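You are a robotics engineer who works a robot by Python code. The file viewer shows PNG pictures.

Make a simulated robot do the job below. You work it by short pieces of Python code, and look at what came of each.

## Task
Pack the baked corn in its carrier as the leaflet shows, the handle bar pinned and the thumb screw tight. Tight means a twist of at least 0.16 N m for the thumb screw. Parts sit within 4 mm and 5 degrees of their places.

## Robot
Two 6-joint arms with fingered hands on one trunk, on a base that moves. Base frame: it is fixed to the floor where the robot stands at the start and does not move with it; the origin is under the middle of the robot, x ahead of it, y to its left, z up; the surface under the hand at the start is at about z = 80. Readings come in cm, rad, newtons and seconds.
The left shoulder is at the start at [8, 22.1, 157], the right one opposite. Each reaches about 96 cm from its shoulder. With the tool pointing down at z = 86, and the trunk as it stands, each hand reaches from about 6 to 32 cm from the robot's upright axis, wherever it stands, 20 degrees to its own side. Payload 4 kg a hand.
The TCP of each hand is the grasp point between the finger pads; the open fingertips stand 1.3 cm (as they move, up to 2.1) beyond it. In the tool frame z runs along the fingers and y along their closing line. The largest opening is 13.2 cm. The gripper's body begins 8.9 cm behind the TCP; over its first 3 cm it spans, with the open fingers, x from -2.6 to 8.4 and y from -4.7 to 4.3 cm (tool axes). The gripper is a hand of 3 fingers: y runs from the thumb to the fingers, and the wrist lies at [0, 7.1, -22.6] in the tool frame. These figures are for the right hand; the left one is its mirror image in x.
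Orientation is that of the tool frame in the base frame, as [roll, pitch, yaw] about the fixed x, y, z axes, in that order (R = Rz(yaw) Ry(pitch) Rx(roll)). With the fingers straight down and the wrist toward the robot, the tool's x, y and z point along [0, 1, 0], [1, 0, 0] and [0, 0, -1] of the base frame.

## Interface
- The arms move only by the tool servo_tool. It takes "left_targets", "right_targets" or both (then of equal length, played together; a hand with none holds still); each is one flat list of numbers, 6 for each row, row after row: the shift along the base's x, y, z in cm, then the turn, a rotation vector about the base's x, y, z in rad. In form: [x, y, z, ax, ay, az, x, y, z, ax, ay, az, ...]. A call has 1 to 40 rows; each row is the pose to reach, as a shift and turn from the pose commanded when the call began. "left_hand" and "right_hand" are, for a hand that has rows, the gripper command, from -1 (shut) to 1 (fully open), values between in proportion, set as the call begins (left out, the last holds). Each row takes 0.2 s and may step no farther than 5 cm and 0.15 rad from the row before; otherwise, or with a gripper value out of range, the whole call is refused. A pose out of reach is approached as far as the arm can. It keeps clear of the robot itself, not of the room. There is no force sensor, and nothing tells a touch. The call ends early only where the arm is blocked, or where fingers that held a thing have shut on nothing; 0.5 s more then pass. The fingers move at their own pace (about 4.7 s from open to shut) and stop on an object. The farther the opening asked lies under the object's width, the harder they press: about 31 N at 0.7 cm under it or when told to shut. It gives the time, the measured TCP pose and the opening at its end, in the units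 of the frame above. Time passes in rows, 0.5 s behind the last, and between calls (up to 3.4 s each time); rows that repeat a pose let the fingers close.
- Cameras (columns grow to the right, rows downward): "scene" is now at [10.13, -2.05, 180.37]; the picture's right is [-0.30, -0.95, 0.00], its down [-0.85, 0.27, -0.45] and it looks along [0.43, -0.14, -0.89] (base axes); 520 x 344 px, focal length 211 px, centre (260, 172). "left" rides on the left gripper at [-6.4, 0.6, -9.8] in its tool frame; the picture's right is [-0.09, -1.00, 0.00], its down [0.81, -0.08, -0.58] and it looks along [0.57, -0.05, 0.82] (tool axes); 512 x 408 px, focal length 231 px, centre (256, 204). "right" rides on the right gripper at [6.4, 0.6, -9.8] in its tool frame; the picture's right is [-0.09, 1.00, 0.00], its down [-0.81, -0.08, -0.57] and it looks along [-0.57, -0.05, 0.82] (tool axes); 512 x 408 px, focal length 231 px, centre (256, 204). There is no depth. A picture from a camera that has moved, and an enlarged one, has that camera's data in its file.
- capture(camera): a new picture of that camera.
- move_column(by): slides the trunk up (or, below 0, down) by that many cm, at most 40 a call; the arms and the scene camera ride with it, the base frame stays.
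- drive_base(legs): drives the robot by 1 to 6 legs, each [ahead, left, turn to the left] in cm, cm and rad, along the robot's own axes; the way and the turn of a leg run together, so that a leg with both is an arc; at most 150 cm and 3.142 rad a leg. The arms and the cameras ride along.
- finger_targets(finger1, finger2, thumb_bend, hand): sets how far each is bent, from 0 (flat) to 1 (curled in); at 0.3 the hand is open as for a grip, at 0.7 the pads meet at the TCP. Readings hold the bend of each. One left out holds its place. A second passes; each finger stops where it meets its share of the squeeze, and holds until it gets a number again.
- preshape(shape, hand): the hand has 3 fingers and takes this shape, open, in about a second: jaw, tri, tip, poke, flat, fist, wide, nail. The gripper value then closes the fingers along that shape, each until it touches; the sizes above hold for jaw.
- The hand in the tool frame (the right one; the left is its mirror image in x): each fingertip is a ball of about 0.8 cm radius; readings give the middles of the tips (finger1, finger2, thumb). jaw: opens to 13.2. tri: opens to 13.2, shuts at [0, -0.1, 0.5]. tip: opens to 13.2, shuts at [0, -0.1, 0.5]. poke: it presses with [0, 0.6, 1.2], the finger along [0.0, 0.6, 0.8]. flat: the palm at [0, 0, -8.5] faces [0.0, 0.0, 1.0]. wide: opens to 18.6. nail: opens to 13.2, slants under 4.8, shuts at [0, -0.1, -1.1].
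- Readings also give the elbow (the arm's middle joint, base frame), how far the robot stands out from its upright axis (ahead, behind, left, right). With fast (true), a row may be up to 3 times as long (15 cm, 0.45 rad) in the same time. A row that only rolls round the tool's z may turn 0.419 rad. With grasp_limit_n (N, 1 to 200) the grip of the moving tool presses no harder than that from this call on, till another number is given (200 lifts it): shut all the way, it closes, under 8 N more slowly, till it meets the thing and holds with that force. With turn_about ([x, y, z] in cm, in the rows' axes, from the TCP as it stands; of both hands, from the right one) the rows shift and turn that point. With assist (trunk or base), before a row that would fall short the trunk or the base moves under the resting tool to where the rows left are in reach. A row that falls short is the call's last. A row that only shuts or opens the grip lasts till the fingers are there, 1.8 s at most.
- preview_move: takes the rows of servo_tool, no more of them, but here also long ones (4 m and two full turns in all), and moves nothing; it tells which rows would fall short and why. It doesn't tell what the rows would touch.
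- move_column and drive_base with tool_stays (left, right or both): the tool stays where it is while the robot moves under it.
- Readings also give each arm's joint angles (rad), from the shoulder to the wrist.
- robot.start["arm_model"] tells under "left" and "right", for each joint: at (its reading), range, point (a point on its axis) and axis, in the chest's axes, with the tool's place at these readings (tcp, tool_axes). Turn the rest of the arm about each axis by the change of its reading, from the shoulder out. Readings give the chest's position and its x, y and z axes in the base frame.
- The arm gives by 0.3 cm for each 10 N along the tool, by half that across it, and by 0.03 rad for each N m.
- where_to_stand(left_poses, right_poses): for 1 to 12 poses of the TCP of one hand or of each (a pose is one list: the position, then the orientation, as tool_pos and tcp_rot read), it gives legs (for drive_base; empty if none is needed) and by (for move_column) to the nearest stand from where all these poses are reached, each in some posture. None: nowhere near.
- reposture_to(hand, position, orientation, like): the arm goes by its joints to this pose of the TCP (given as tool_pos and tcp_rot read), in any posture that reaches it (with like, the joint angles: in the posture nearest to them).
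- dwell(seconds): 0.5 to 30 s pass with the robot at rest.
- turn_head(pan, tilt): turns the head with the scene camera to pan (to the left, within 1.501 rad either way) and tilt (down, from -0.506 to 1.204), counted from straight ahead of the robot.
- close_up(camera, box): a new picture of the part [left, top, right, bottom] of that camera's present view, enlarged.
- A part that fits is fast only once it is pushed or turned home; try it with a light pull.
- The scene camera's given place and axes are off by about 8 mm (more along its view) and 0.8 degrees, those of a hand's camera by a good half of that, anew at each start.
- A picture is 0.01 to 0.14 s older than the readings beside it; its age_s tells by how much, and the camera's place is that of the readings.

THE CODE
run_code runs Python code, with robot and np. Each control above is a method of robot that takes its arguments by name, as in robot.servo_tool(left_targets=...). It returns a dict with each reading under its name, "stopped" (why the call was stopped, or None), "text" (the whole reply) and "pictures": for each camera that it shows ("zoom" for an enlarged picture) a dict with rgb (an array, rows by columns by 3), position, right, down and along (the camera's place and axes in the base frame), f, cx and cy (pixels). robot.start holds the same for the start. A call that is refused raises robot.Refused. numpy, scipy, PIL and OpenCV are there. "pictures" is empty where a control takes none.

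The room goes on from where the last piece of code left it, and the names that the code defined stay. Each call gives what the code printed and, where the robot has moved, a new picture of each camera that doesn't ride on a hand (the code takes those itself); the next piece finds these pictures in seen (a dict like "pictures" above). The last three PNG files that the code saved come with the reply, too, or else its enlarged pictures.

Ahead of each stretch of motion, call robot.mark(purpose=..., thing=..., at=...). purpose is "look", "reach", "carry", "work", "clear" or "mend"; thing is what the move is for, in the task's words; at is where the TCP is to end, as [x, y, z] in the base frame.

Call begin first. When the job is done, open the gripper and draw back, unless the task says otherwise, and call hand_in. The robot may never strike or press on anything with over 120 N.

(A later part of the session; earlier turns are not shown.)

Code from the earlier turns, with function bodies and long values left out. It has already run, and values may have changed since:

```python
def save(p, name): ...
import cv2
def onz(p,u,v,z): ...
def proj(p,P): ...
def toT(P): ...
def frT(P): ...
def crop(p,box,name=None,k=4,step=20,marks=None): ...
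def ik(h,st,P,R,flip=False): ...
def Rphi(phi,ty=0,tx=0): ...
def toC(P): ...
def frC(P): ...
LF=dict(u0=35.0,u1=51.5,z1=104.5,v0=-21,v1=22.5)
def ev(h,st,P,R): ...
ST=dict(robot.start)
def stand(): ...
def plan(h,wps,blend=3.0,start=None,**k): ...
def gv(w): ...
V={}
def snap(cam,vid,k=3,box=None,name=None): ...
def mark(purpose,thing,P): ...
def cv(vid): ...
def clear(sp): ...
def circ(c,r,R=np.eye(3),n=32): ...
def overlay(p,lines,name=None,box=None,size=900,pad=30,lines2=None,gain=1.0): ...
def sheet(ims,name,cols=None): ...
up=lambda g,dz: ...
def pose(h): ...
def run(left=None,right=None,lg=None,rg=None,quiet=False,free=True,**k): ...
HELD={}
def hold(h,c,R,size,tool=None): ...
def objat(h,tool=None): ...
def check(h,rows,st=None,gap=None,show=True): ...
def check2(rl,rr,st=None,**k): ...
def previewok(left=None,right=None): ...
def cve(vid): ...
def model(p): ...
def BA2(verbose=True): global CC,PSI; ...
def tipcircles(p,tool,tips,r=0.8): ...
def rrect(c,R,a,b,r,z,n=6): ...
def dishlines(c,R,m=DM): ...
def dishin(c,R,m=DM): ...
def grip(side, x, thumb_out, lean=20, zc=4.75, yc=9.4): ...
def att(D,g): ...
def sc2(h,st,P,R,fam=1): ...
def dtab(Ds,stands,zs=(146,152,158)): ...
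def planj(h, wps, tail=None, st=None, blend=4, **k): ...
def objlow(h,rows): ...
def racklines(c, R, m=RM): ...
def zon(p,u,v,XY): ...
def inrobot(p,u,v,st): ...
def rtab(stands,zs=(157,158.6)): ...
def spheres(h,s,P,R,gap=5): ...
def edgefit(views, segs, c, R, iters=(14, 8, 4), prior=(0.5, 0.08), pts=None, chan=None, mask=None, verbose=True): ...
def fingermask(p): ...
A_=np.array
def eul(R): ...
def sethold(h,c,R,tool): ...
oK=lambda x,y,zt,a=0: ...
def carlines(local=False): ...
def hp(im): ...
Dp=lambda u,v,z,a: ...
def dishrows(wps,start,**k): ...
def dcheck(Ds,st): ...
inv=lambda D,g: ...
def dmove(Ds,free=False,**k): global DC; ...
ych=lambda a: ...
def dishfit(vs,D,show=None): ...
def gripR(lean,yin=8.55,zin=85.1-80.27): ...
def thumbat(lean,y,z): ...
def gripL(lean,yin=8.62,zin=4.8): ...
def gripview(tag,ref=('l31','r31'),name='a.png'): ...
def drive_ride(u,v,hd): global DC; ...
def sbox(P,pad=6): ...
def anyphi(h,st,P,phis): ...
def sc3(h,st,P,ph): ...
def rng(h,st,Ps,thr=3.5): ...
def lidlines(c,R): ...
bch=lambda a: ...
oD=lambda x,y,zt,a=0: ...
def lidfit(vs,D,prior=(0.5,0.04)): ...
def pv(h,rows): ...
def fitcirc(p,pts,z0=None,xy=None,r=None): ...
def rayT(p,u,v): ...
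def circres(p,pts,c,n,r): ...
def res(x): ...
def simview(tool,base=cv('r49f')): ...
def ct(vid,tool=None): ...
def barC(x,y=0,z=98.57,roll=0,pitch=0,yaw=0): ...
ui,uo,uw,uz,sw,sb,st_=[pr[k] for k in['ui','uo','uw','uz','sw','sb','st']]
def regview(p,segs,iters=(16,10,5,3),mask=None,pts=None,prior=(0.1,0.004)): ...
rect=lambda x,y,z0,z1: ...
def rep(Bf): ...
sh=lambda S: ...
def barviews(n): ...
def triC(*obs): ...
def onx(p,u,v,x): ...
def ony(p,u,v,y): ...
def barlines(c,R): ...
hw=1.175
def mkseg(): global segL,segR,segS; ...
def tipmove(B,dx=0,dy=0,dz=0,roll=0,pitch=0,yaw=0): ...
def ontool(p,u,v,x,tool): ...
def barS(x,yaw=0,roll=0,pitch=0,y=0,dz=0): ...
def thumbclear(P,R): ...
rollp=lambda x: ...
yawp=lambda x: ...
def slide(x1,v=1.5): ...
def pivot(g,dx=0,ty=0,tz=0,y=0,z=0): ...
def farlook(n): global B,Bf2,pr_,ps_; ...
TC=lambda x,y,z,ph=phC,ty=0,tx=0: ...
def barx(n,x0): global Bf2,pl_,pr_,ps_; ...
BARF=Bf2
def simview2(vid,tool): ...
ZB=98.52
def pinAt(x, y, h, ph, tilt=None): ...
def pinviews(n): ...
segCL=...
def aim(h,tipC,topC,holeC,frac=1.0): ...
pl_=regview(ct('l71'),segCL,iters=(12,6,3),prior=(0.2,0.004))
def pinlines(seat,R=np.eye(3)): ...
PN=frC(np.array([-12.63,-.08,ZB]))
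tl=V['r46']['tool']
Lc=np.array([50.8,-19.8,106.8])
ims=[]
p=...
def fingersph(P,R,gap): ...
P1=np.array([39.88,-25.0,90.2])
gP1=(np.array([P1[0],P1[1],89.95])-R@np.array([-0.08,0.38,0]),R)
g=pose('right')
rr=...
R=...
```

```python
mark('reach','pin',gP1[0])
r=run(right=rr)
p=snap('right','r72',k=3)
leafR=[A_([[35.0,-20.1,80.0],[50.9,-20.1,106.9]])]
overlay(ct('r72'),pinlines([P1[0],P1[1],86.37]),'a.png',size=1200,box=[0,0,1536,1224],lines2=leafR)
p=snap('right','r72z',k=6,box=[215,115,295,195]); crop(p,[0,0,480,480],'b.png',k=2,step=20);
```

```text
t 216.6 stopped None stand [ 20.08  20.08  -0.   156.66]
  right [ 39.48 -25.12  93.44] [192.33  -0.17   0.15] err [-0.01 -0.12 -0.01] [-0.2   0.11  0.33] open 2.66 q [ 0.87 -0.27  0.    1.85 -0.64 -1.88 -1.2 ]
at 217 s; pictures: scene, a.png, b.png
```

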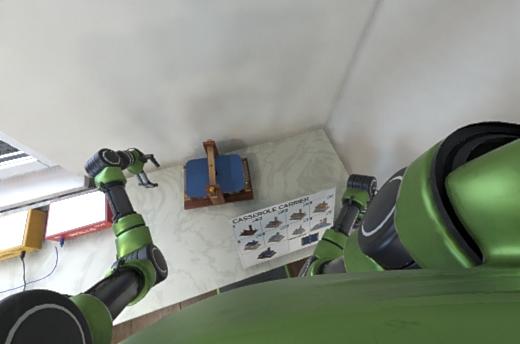

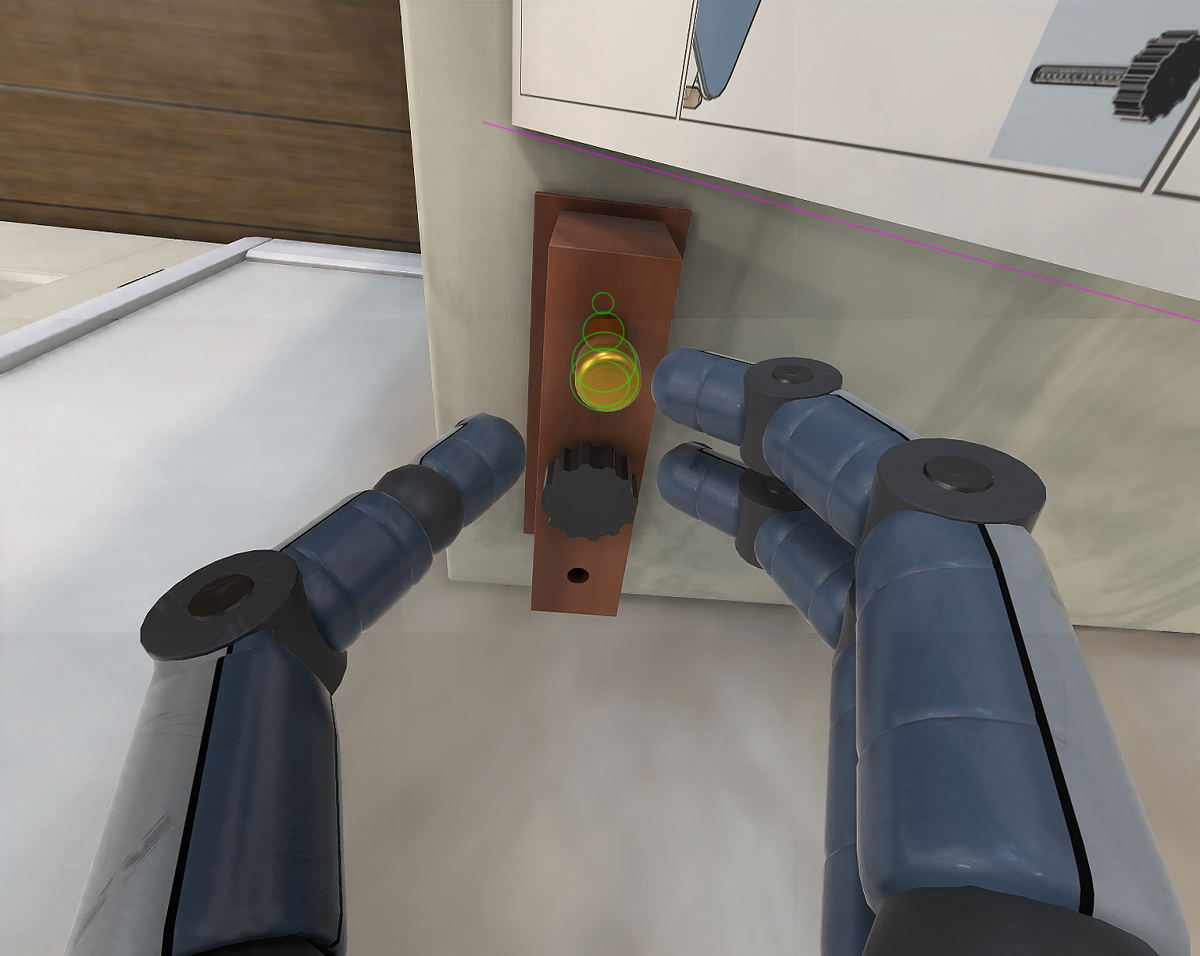

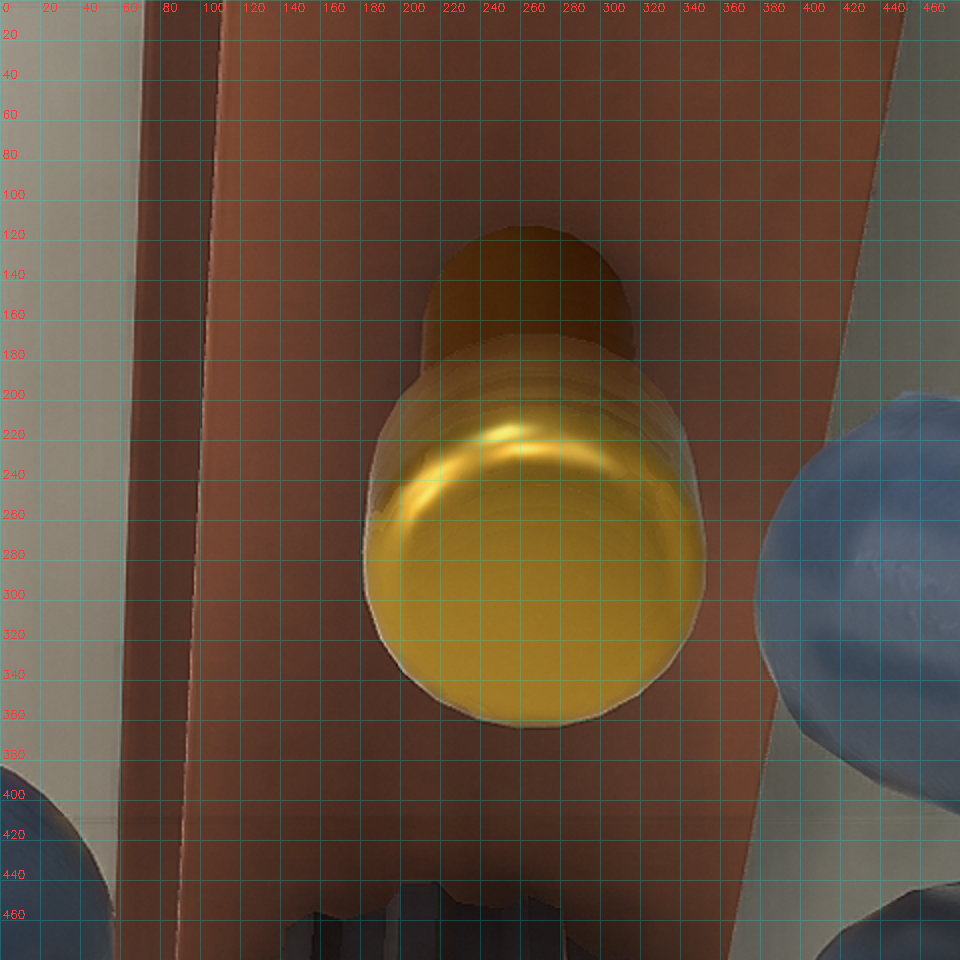

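```python
p=ct('r72z')
o1=fitcirc(p,[(211,165),(218,138),(238,118),(264,112),(290,119),(309,138),(317,165)],r=0.651); print(o1)
o2=fitcirc(p,[(182,280),(190,318),(212,347),(238,360),(267,364),(298,358),(322,345),(345,315),(353,280)],r=0.893); print(o2)
print(fitcirc(p,[(211,165),(218,138),(238,118),(264,112),(290,119),(309,138),(317,165)],z0=86.37))
p0=ct('r46z'); 
print(fitcirc(p0,np.array([(333,510),(347,585),(390,642),(445,672),(510,682),(570,673),(630,643),(675,585),(693,510)])/2,r=0.893), V['r46z']['tool'][0], V['r48']['tool'][0])
```

```text
((np.float64(86.63010901601396), array([ 39.979, -24.942]), 0.651), np.float64(0.0077026476272544775))
((np.float64(89.8563248624902), array([ 39.997, -25.087]), 0.893), np.float64(0.009588993422253722))
((86.37, array([ 39.994, -25.036]), np.float64(0.6610969729453315)), np.float64(0.00777990229506087))
((np.float64(89.99228746004185), array([ 40.121, -36.15 ]), 0.893), np.float64(0.011310341870279017)) [ 39.887 -35.978  93.595] [ 39.816 -36.259  89.857]
at 217 s; pictures: none, as the robot has not moved
```

```python
P1=np.array([40.0,-25.06,90.2]); R=Rphi(192)
gP1=(np.array([P1[0],P1[1],89.92])-R@np.array([-0.08,0.38,0]),R)
rr=plan('right',[up(gP1,1.8),gP1],blend=1,v=2); check('right',rr)
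mark('reach','pin',gP1[0])
r=run(right=rr)
r=run(right=[pose('right')],rg=-1,grasp_limit_n=14,free=False)
print({k:np.round(v,2) for k,v in ST.items() if 'right' in k and ('tip' in k or 'bend' in k)})
p=snap('right','r73',k=5,box=[150,100,370,270],name='a.png')
```

```text
right 4 rows; margin 0.14 jump 0.04 zmin 88.6 {'wall': 17.5, 'leaf': 1.6, 'upr': 42.6, 'dow': 41.1}  q_end [ 0.87 -0.25  0.    1.73 -0.62 -1.81 -1.13]
t 217.9 stopped None stand [ 20.09  20.08  -0.   156.66]
  right [ 39.62 -25.1   89.83] [192.33  -0.17   0.15] err [ 0.01 -0.04 -0.09] [-0.2   0.11  0.33] open 2.66 q [ 0.87 -0.25  0.    1.74 -0.62 -1.8  -1.13]
t 219.5 stopped None stand [ 20.1   20.08  -0.   156.66]
  right [ 39.63 -25.08  89.81] [192.33  -0.17   0.03] err [ 0.01 -0.01 -0.09] [-0.13 -0.03  0.25] open 0.73 q [ 0.87 -0.25  0.    1.74 -0.62 -1.8  -1.13]
{'right_bend': array([0.69, 0.67, 0.67]), 'right_fingertips': array([[ 1.15,  0.99,  0.57],
       [-1.16,  1.23,  0.69],
       [-0.07, -1.31,  0.47]])}
at 220 s; pictures: scene, a.png
```

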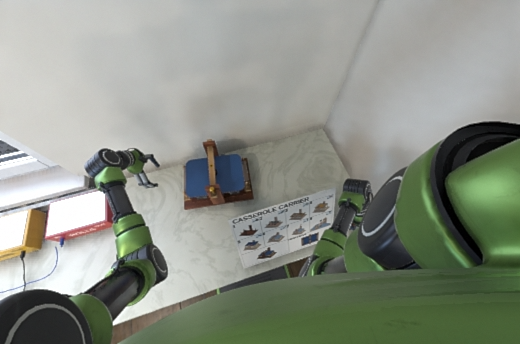

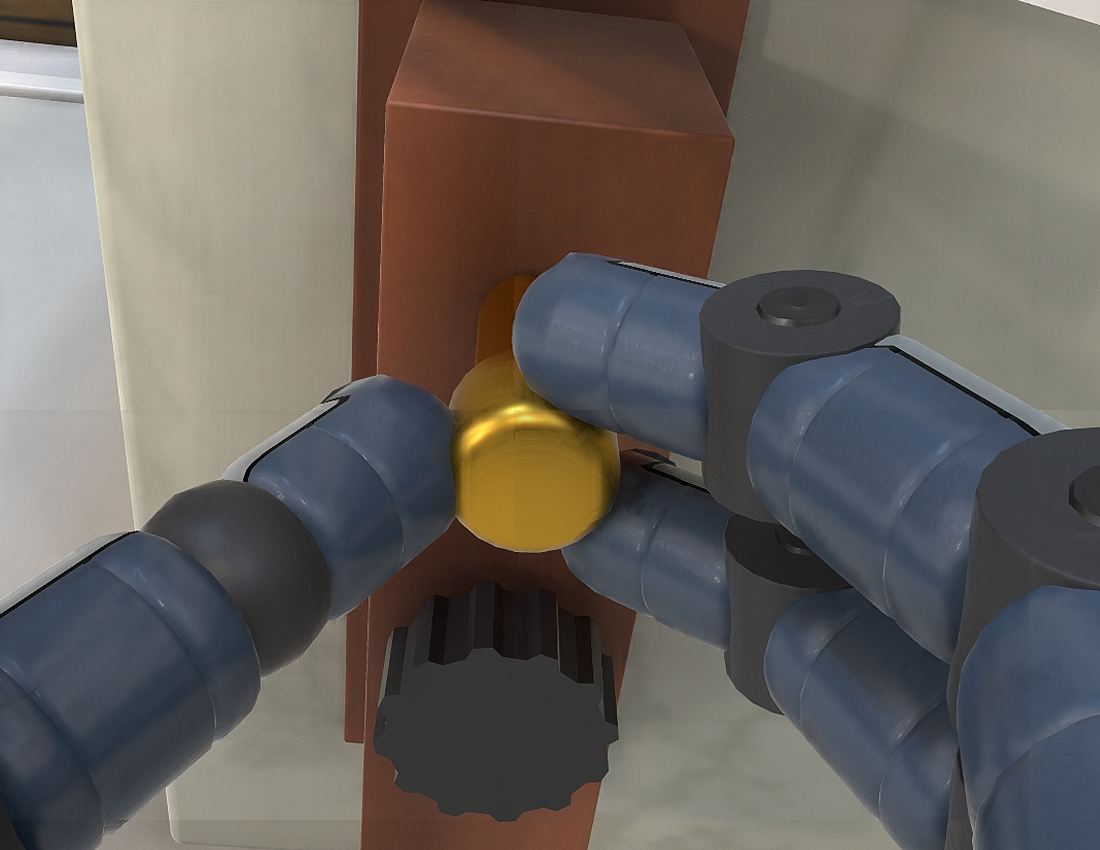

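```python
g=pose('right')
rr=plan('right',[up(g,4.6)],v=1.4); check('right',rr)
mark('carry','pin',frC(np.array([13,0,102.])))
r=run(right=rr)
p=snap('right','r74z',k=6,box=[215,120,295,215])
crop(p,[80,30,400,550],'a.png',k=2.2,step=20);
```

```text
right 4 rows; margin 0.09 jump 0.04 zmin 89.7 {'wall': 17.5, 'leaf': 1.9, 'upr': 42.7, 'dow': 41.6}  q_end [ 0.87 -0.27  0.    1.88 -0.65 -1.91 -1.21]
t 220.8 stopped None stand [ 20.08  20.08  -0.01 156.66]
  right [ 39.56 -25.19  94.53] [192.33  -0.17   0.15] err [-0.06 -0.12  0.03] [-0.15  0.08  0.25] open 0.79 q [ 0.87 -0.26  0.    1.88 -0.65 -1.91 -1.21]
at 221 s; pictures: scene, a.png
```

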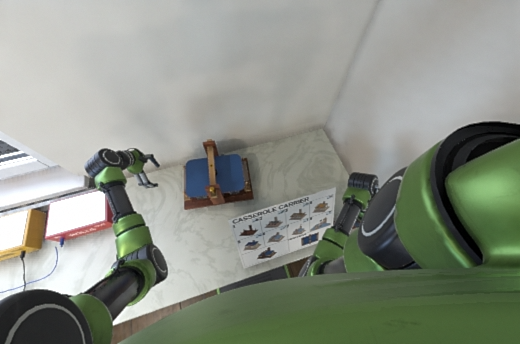

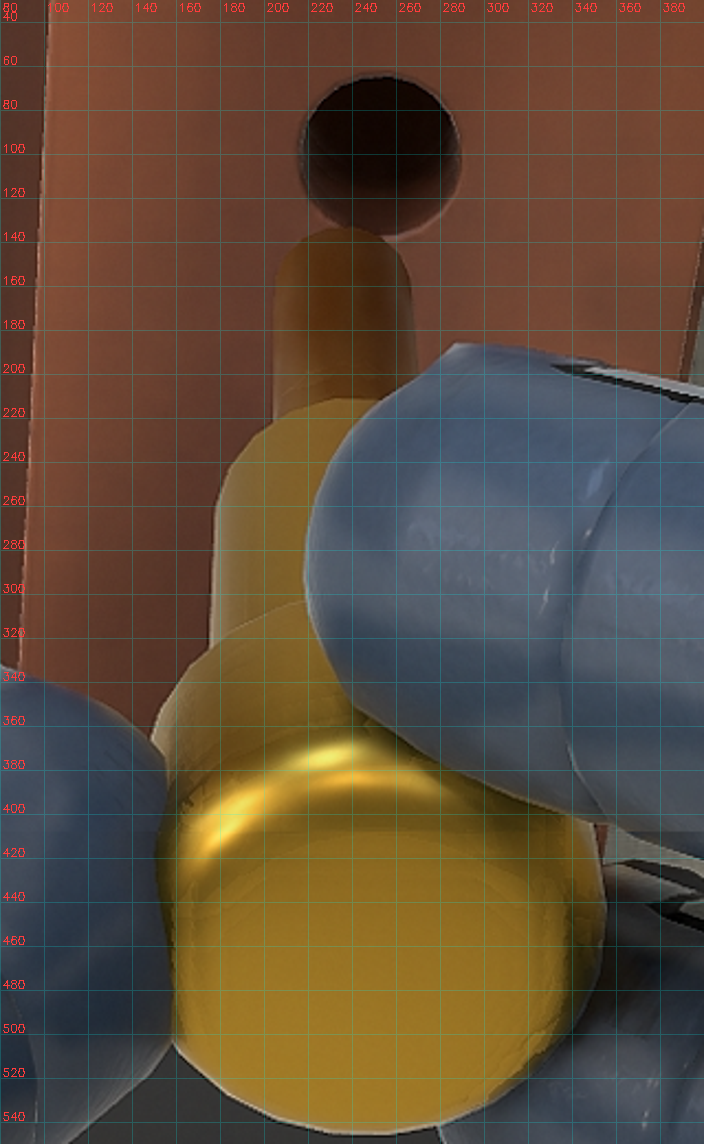

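```python
g70=V['r70']['tool']
hold('right',frC(np.array([-12.63,-0.09,ZB+0.25+3.85])),np.eye(3),(1,1,1),tool=g70)
HELD['right']=(HELD['right'][0]+[-0.16,0.03,0],HELD['right'][1],np.array([[0,0,-z_] for z_ in np.linspace(0,7.25,9)])); PL=7.25
print(HELD['right'][0],HELD['right'][1][:,2])
HF=toC(BARF[0]+BARF[1]@[12.66,0,0]); print(HF)
g=pose('right')
rr=planj('right',[((40.6,-27,97.3),Rphi(201)),((58,-31,106),Rphi(250,0,-10)),((74,-6,109),Rphi(305,0,-3)),pinAt(HF[0],-4,4.0,345)],tail=[pinAt(HF[0]+.15,HF[1],3.2,348),pinAt(HF[0]+.05,HF[1],0.5,348)],blend=3)
check2([pose('left')],rr); previewok(right=rr)
for P,R in rr: print((objat('right',(P,R))[0]-[0,0,PL]).round(1), ik('right',stand(),P,R)['q'].round(2), {k:round(float(v),1) for k,v in clear(np.r_[ev('right',stand(),P,R)['sp'],fingersph(P,R,.8)]).items()})
snap('left','l74',k=2)
wl=[A_([[98.7,60,80.27],[98.7,-46.4,80.27],[32,-46.4,80.27]]),A_([[98.7,-46.4,80.27],[98.7,-46.4,120]])]
overlay(ct('l74'),wl,'a.png',size=1024,box=[0,0,1024,816]);
overlay(ct('r45'),wl,'b.png',size=1024,box=[0,0,1024,816]);
```

```text
[-0.029  0.395 -0.546] [ 0.01   0.019 -1.   ]
[12.675  0.007 98.54 ]
left 1 rows; margin 0.34 jump 0.00 zmin 99.4 {'wall': 11.7, 'leaf': 21.5, 'upr': 18.9, 'dow': 12.3}  q_end [ 0.25  0.24  0.    1.5   0.5  -1.21  2.66]
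right 29 rows; margin 0.10 jump 0.10 zmin 93.9 {'wall': 1.3, 'leaf': 3.1, 'upr': 3.9, 'dow': 16.9} ('obj', {'wall': 7.5, 'leaf': 5.6, 'upr': 0.9, 'dow': 11.9}) q_end [-0.43  0.74  0.    0.85 -0.45 -1.07 -2.39]
arm-arm 20.2
['every row is in reach']
[ 40.3 -25.6  88.5] [ 0.87 -0.26  0.    1.9  -0.66 -1.91 -1.26] {'wall': 17.0, 'leaf': 3.1, 'upr': 42.7, 'dow': 42.7}
[ 40.8 -26.4  89.9] [ 0.87 -0.24  0.    1.92 -0.68 -1.89 -1.35] {'wall': 16.1, 'leaf': 3.9, 'upr': 42.6, 'dow': 43.4}
[ 42.5 -27.3  91.1] [ 0.86 -0.21  0.    1.93 -0.68 -1.87 -1.45] {'wall': 14.9, 'leaf': 4.3, 'upr': 42.3, 'dow': 43.5}
[ 45.2 -28.1  92.1] [ 0.83 -0.16  0.    1.93 -0.65 -1.85 -1.56] {'wall': 13.6, 'leaf': 4.3, 'upr': 41.9, 'dow': 43.1}
[ 47.8 -28.8  93.3] [ 0.81 -0.11  0.    1.92 -0.62 -1.83 -1.66] {'wall': 12.5, 'leaf': 4.6, 'upr': 41.6, 'dow': 42.7}
[ 50.4 -29.4  94.6] [ 0.78 -0.06  0.    1.91 -0.59 -1.81 -1.76] {'wall': 11.5, 'leaf': 5.1, 'upr': 41.3, 'dow': 42.6}
[ 52.9 -29.9  96. ] [ 0.76 -0.01  0.    1.9  -0.56 -1.79 -1.86] {'wall': 10.7, 'leaf': 6.1, 'upr': 41.0, 'dow': 42.6}
[ 55.4 -30.3  97.5] [ 0.73  0.04  0.    1.89 -0.53 -1.77 -1.96] {'wall': 10.0, 'leaf': 7.5, 'upr': 40.7, 'dow': 42.5}
[ 57.8 -30.6  99. ] [ 0.71  0.09  0.    1.88 -0.5  -1.75 -2.06] {'wall': 9.4, 'leaf': 9.0, 'upr': 40.4, 'dow': 42.0}
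[ 60.6 -28.6  99.7] [ 0.62  0.1   0.    1.88 -0.5  -1.74 -2.1 ] {'wall': 11.2, 'leaf': 9.6, 'upr': 39.8, 'dow': 41.0}
[ 63.4 -25.9 100. ] [ 0.53  0.11  0.    1.88 -0.5  -1.72 -2.13] {'wall': 13.8, 'leaf': 10.1, 'upr': 39.1, 'dow': 38.2}
[ 65.8 -22.9 100.4] [ 0.43  0.12  0.    1.87 -0.51 -1.7  -2.16] {'wall': 16.8, 'leaf': 9.7, 'upr': 38.4, 'dow': 35.4}
[ 68.  -19.8 100.8] [ 0.34  0.13  0.    1.87 -0.51 -1.69 -2.19] {'wall': 20.0, 'leaf': 9.4, 'upr': 37.5, 'dow': 32.8}
[ 69.9 -16.4 101.2] [ 0.25  0.14  0.    1.87 -0.51 -1.67 -2.22] {'wall': 23.5, 'leaf': 9.3, 'upr': 36.1, 'dow': 30.1}
[ 71.5 -12.9 101.5] [ 0.16  0.15  0.    1.87 -0.52 -1.66 -2.25] {'wall': 22.9, 'leaf': 9.1, 'upr': 33.5, 'dow': 27.6}
[ 72.8  -9.3 101.9] [ 0.07  0.16  0.    1.87 -0.52 -1.64 -2.27] {'wall': 21.5, 'leaf': 9.0, 'upr': 30.2, 'dow': 25.2}
[ 74.2  -5.7 102.2] [-0.02  0.17  0.    1.85 -0.52 -1.62 -2.3 ] {'wall': 20.1, 'leaf': 8.8, 'upr': 27.2, 'dow': 23.2}
[ 77.   -3.2 101.9] [-0.07  0.23  0.    1.76 -0.51 -1.57 -2.32] {'wall': 17.1, 'leaf': 8.3, 'upr': 24.7, 'dow': 20.9}
[ 79.9  -0.6 101.6] [-0.12  0.3   0.    1.66 -0.5  -1.52 -2.35] {'wall': 13.9, 'leaf': 8.4, 'upr': 21.2, 'dow': 18.9}
[ 82.4   2.3 101.5] [-0.16  0.36  0.    1.56 -0.48 -1.46 -2.37] {'wall': 11.0, 'leaf': 9.0, 'upr': 17.8, 'dow': 17.5}
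[ 84.7   5.4 101.5] [-0.21  0.43  0.    1.46 -0.47 -1.41 -2.39] {'wall': 8.5, 'leaf': 10.0, 'upr': 14.6, 'dow': 16.9}
[ 86.7   8.7 101.6] [-0.25  0.49  0.    1.36 -0.46 -1.36 -2.41] {'wall': 6.2, 'leaf': 10.9, 'upr': 11.6, 'dow': 17.0}
[ 88.4  12.1 101.8] [-0.3   0.56  0.    1.26 -0.44 -1.31 -2.43] {'wall': 4.4, 'leaf': 12.2, 'upr': 9.1, 'dow': 17.6}
[ 89.7  15.4 102.2] [-0.34  0.61  0.    1.17 -0.43 -1.26 -2.45] {'wall': 3.0, 'leaf': 13.6, 'upr': 7.6, 'dow': 18.8}
[ 90.5  18.3 102.4] [-0.38  0.66  0.    1.09 -0.42 -1.22 -2.46] {'wall': 2.1, 'leaf': 14.9, 'upr': 7.2, 'dow': 20.2}
[ 91.   20.7 102.1] [-0.41  0.7   0.    1.01 -0.43 -1.18 -2.45] {'wall': 1.6, 'leaf': 16.1, 'upr': 6.9, 'dow': 21.1}
[ 91.2  22.2 101.1] [-0.43  0.73  0.    0.93 -0.43 -1.13 -2.43] {'wall': 1.3, 'leaf': 16.9, 'upr': 6.0, 'dow': 21.1}
[91.2 22.5 99.8] [-0.43  0.74  0.    0.88 -0.44 -1.09 -2.41] {'wall': 1.3, 'leaf': 17.1, 'upr': 4.7, 'dow': 20.2}
[91.2 22.5 99. ] [-0.43  0.74  0.    0.85 -0.45 -1.07 -2.39] {'wall': 1.4, 'leaf': 17.1, 'upr': 3.9, 'dow': 19.6}
at 221 s; pictures: scene, a.png, b.png
```

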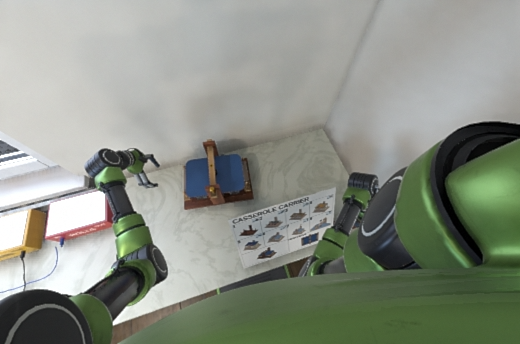

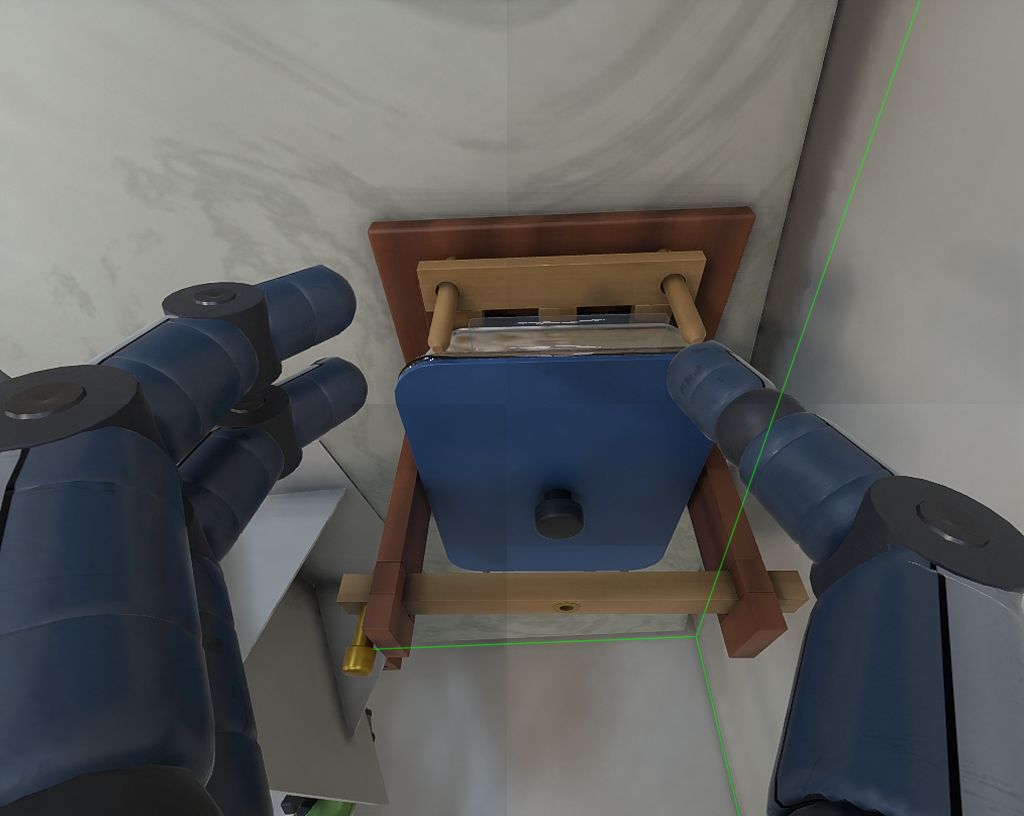

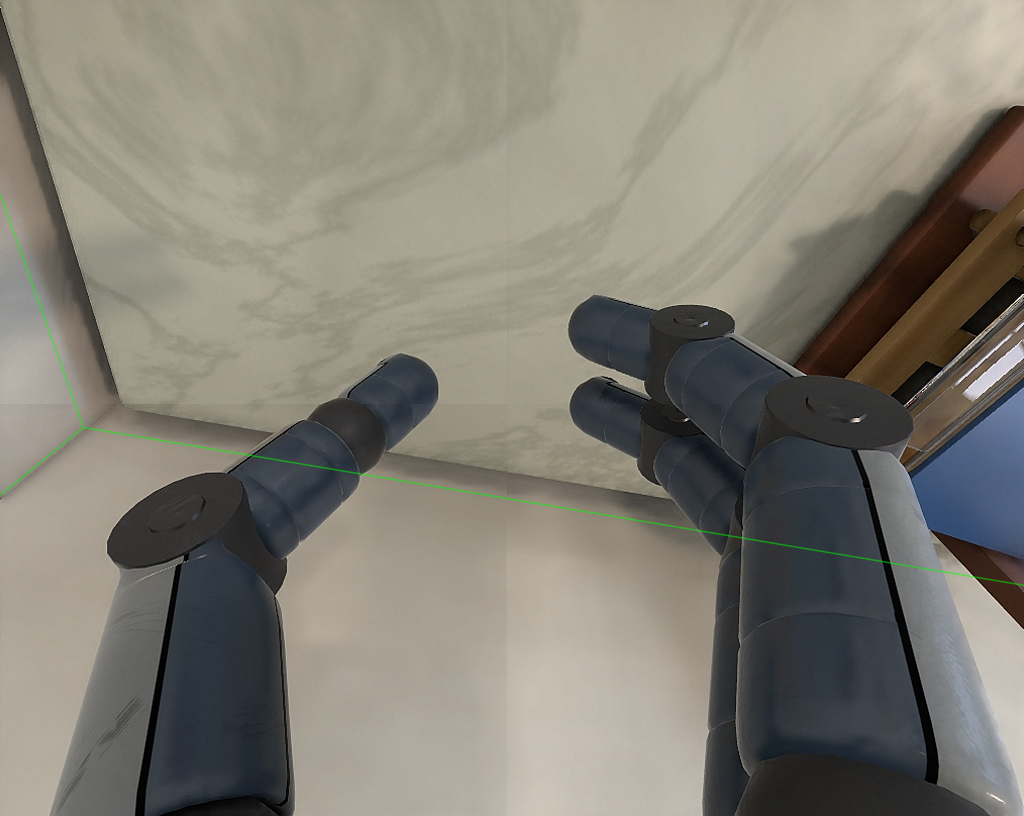

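```python
mark('carry','pin',pinAt(HF[0],HF[1],-3.2,348)[0])
r=run(right=rr)
pinviews(75)
pl_=regview(ct('l75'),segCL,iters=(12,6,3),prior=(0.2,0.004))
Pn=objat('right',pose('right')); Pn=(Pn[0]-Pn[1][:,2]*3.85,Pn[1])
overlay(ct('r75'),pinlines(*Pn),'a.png',size=1020,box=[0,0,1020,840],lines2=carlines()+barlines(*BARF));
snap('left','l75b',k=6,box=[340,270,512,408])
overlay(ct('l75b'),pinlines(*Pn),'b.png',size=1000,box=[0,0,1032,828],lines2=carlines()+barlines(*BARF));
overlay(cv('s75'),pinlines(*Pn),'c.png',size=900,box=[100,0,400,300],lines2=carlines()+barlines(*BARF));
```

```text
t 228.0 stopped None stand [ 20.2   20.25  -0.   156.61]
  right [ 91.51  22.38 105.89] [347.5    0.86  -1.29] err [-0.03 -0.01  0.17] [-0.21  0.24 -0.51] open 0.67 q [-0.43  0.74  0.    0.87 -0.45 -1.09 -2.39]
edgefit n [186] median res 0.49 d [ 0.19 -0.02  0.01] [-0.21  0.05  0.1 ]
at 228 s; pictures: scene, a.png, b.png, c.png
```

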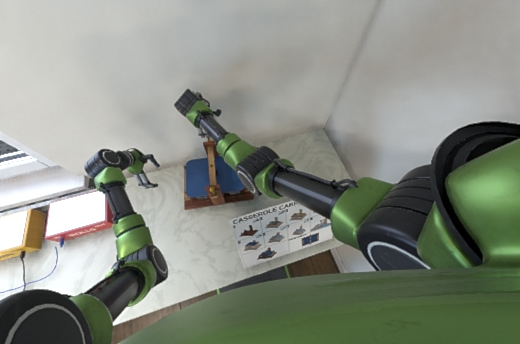

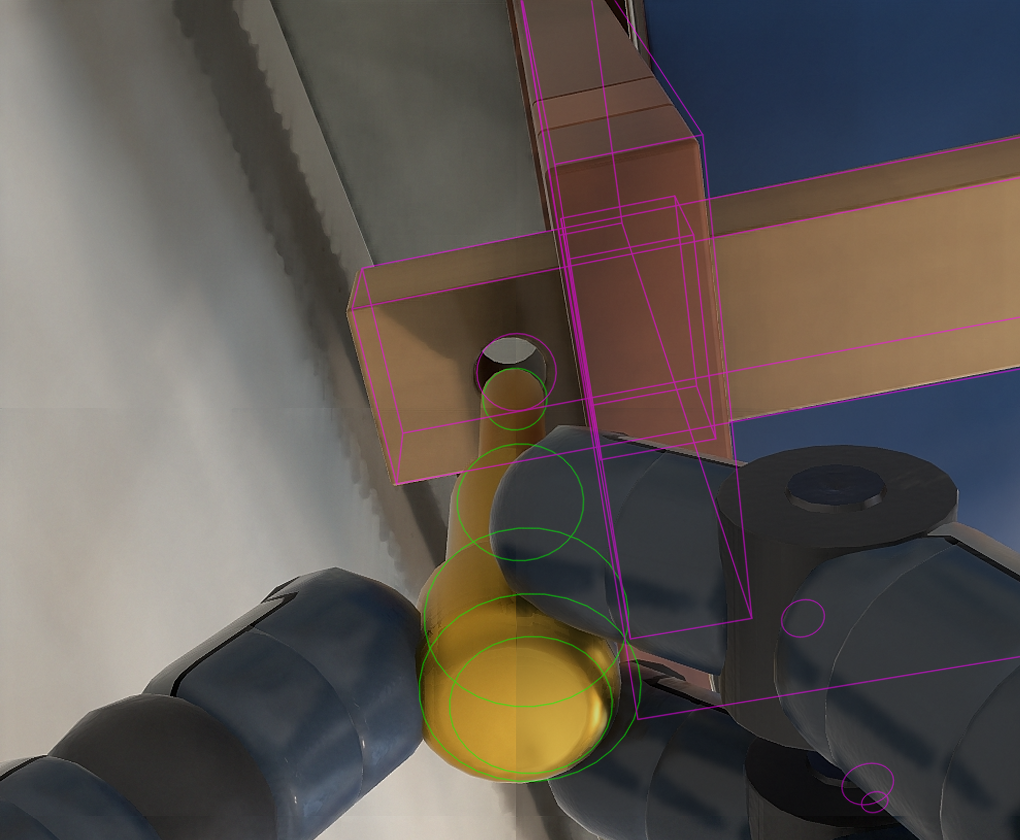

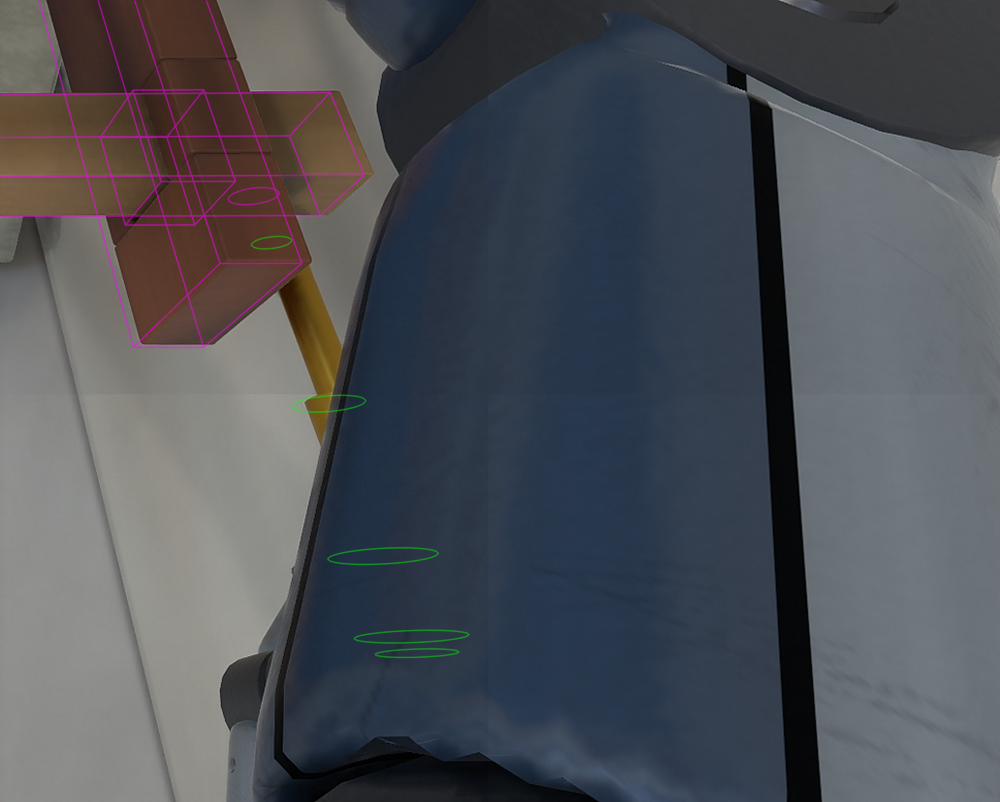

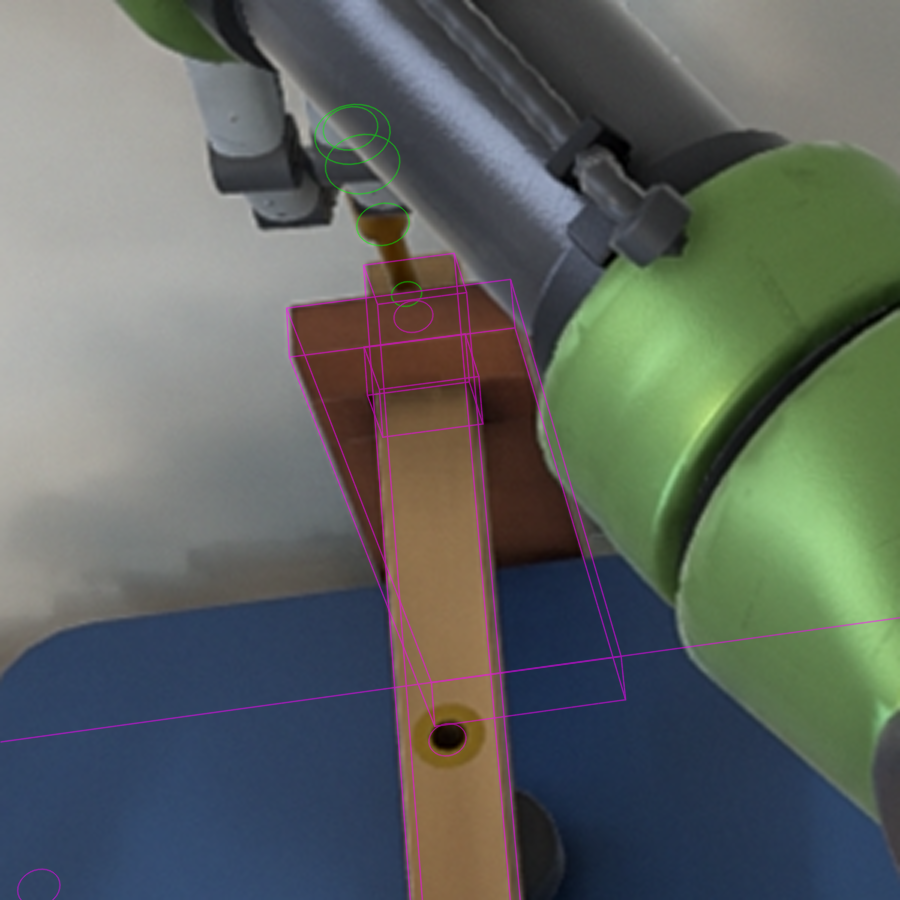

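```python
segCF=[A_([[ui,-uw,94],[ui,-uw,uz],[ui,0.3,uz]]),A_([[ui,-uw,uz],[uo,-uw,uz],[uo,0,uz]]),A_([[9.5,hw,ZB],[7,hw,ZB]]),A_([[9.6,-hw,sb],[7,-hw,sb]]),A_([[12.2,-hw,sb],[14.3,-hw,sb]])]
pr_=regview(ct('r75'),segCF,iters=(14,8,4,3),prior=(0.3,0.002))
hole=toC(toT(onz(pr_,510.5,373,ZB))); print('hole',hole)
cl_=ony(pl_,(340-140)*6+305*1.032,(270-230)*6+403*1.032,-0.2); print('collar left end',cl_)
zc=cl_[2]
T1=toC(toT(onz(pr_,513,398.5,zc-2.98))); T2=toC(toT(onz(pr_,513.5,503,zc))); T4=toC(toT(onz(pr_,515,706,zc+3.84))); print(T1,T2,T4)
print('shaft in left',ony(pl_,1200+303*1.032,240+300*1.032,0),ony(pl_,1200+325*1.032,240+360*1.032,0))
q=dict(pr_); q['rgb']=np.clip(255*(q['rgb']/255.)**0.6,0,255); crop(q,[390,310,660,790],'c.png',k=2.5,step=20,marks=[(510.5,373),(513,398.5),(513.5,503),(515,706)]);
```

```text
edgefit n [50] median res 0.39 d [ 0.08 -0.11  0.04] [-0.23  0.08  0.46]
hole [12.66  -0.018 98.52 ]
collar left end [ 12.157  -0.2   102.408]
[12.644 -0.022 99.428] [ 12.691  -0.035 102.408] [ 12.747  -0.051 106.248]
shaft in left [ 12.729   0.    100.599] [ 12.737   0.    101.7  ]
at 228 s; pictures: c.png
```

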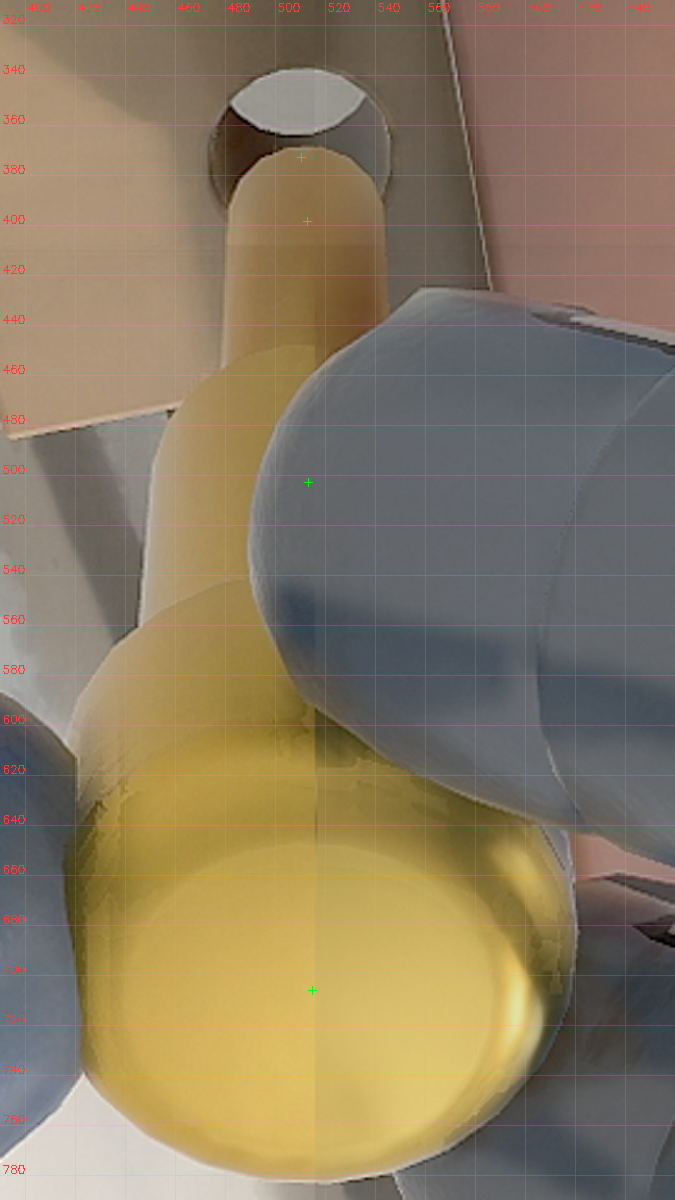

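```python
g=aim('right',T1,T4,(12.66,-0.02))
rr=[up(g,-d) for d in(0.2,0.6,1.3,2.1,2.9,3.42,3.66)]
r=run(right=rr,free=False)
pinviews(76)
pl_=regview(ct('l76'),segCL,iters=(12,6,3),prior=(0.2,0.004))
PF=frC(np.array([12.66,-.02,ZB]))
overlay(pl_,pinlines(PF),'a.png',size=900,box=[1250,200,1700,820],gain=1.5);
save(V['r76'],'b.png')
```

```text
t 229.7 stopped None stand [ 20.19  20.25  -0.   156.61]
  right [ 91.43  22.36 102.19] [347.56   1.15  -0.44] err [-0.03 -0.06  0.08] [-0.27  0.24 -0.31] open 0.66 q [-0.44  0.75  0.    0.74 -0.5  -0.97 -2.32]
edgefit n [185] median res 0.50 d [ 0.2  -0.    0.01] [-0.25  0.07  0.08]
at 230 s; pictures: scene, a.png, b.png
```

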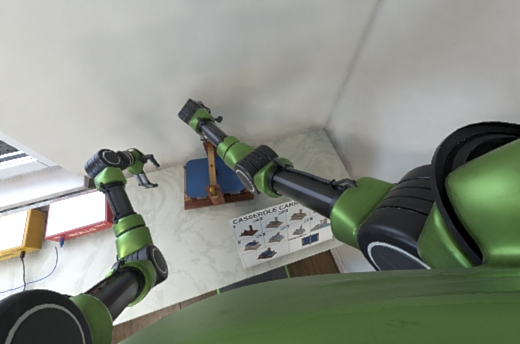

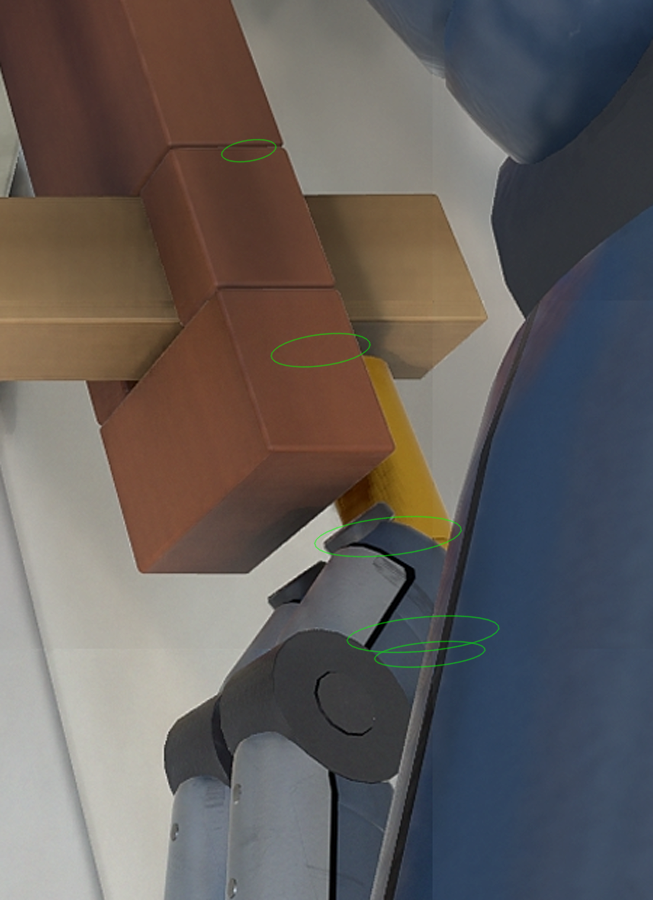

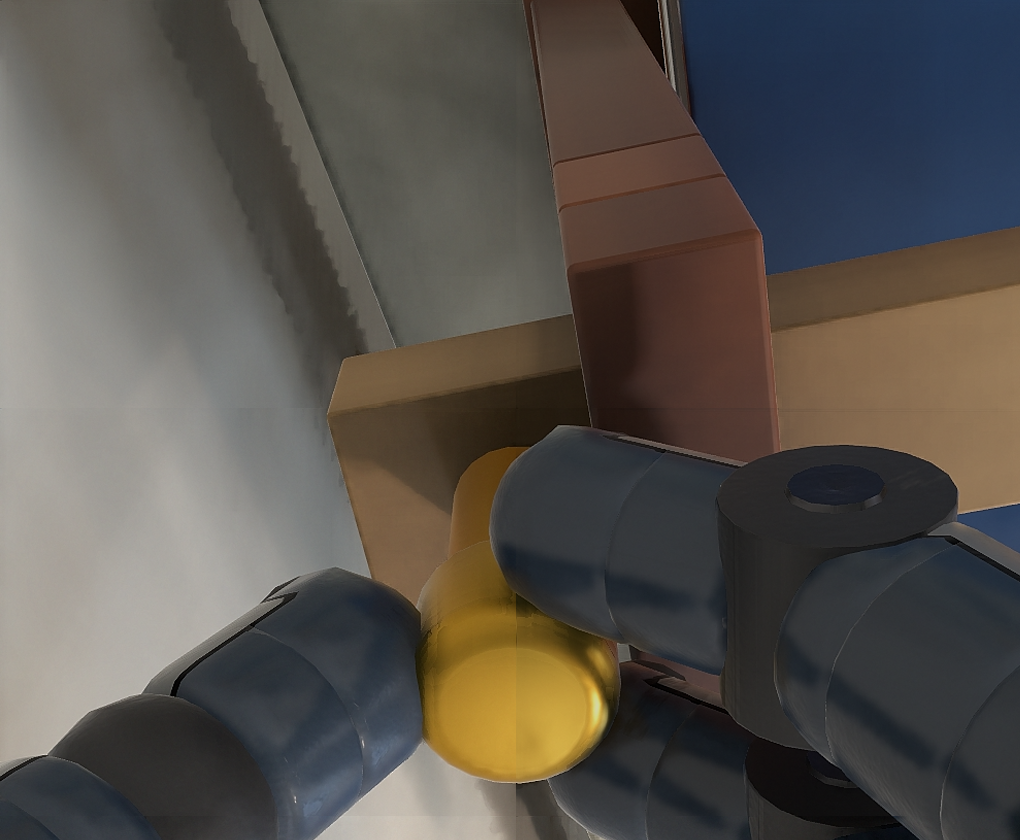

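```python
g=pose('right')
mark('clear','pin',up(g,3)[0])
r=run(right=[g],rg=gv(2.7),free=False)
HELD.pop('right')
pinviews(77)
pl_=regview(ct('l77'),segCL,iters=(12,6,3),prior=(0.2,0.004))
overlay(pl_,pinlines(PF),'a.png',size=900,box=[1250,200,1700,820],gain=1.5);
save(V['r77'],'b.png')
p=ct('r73'); crop(p,[350,550,650,840],'c.png',k=3.5,step=20);
```

```text
t 230.9 stopped None stand [ 20.19  20.25  -0.   156.61]
  right [ 91.43  22.36 102.19] [347.56   1.15  -0.44] err [-0.03 -0.06  0.08] [-0.27  0.24 -0.31] open 2.72 q [-0.44  0.75  0.    0.74 -0.5  -0.97 -2.32]
edgefit n [177] median res 0.39 d [0.2  0.   0.02] [-0.39  0.06  0.11]
at 231 s; pictures: scene, a.png, b.png, c.png
```

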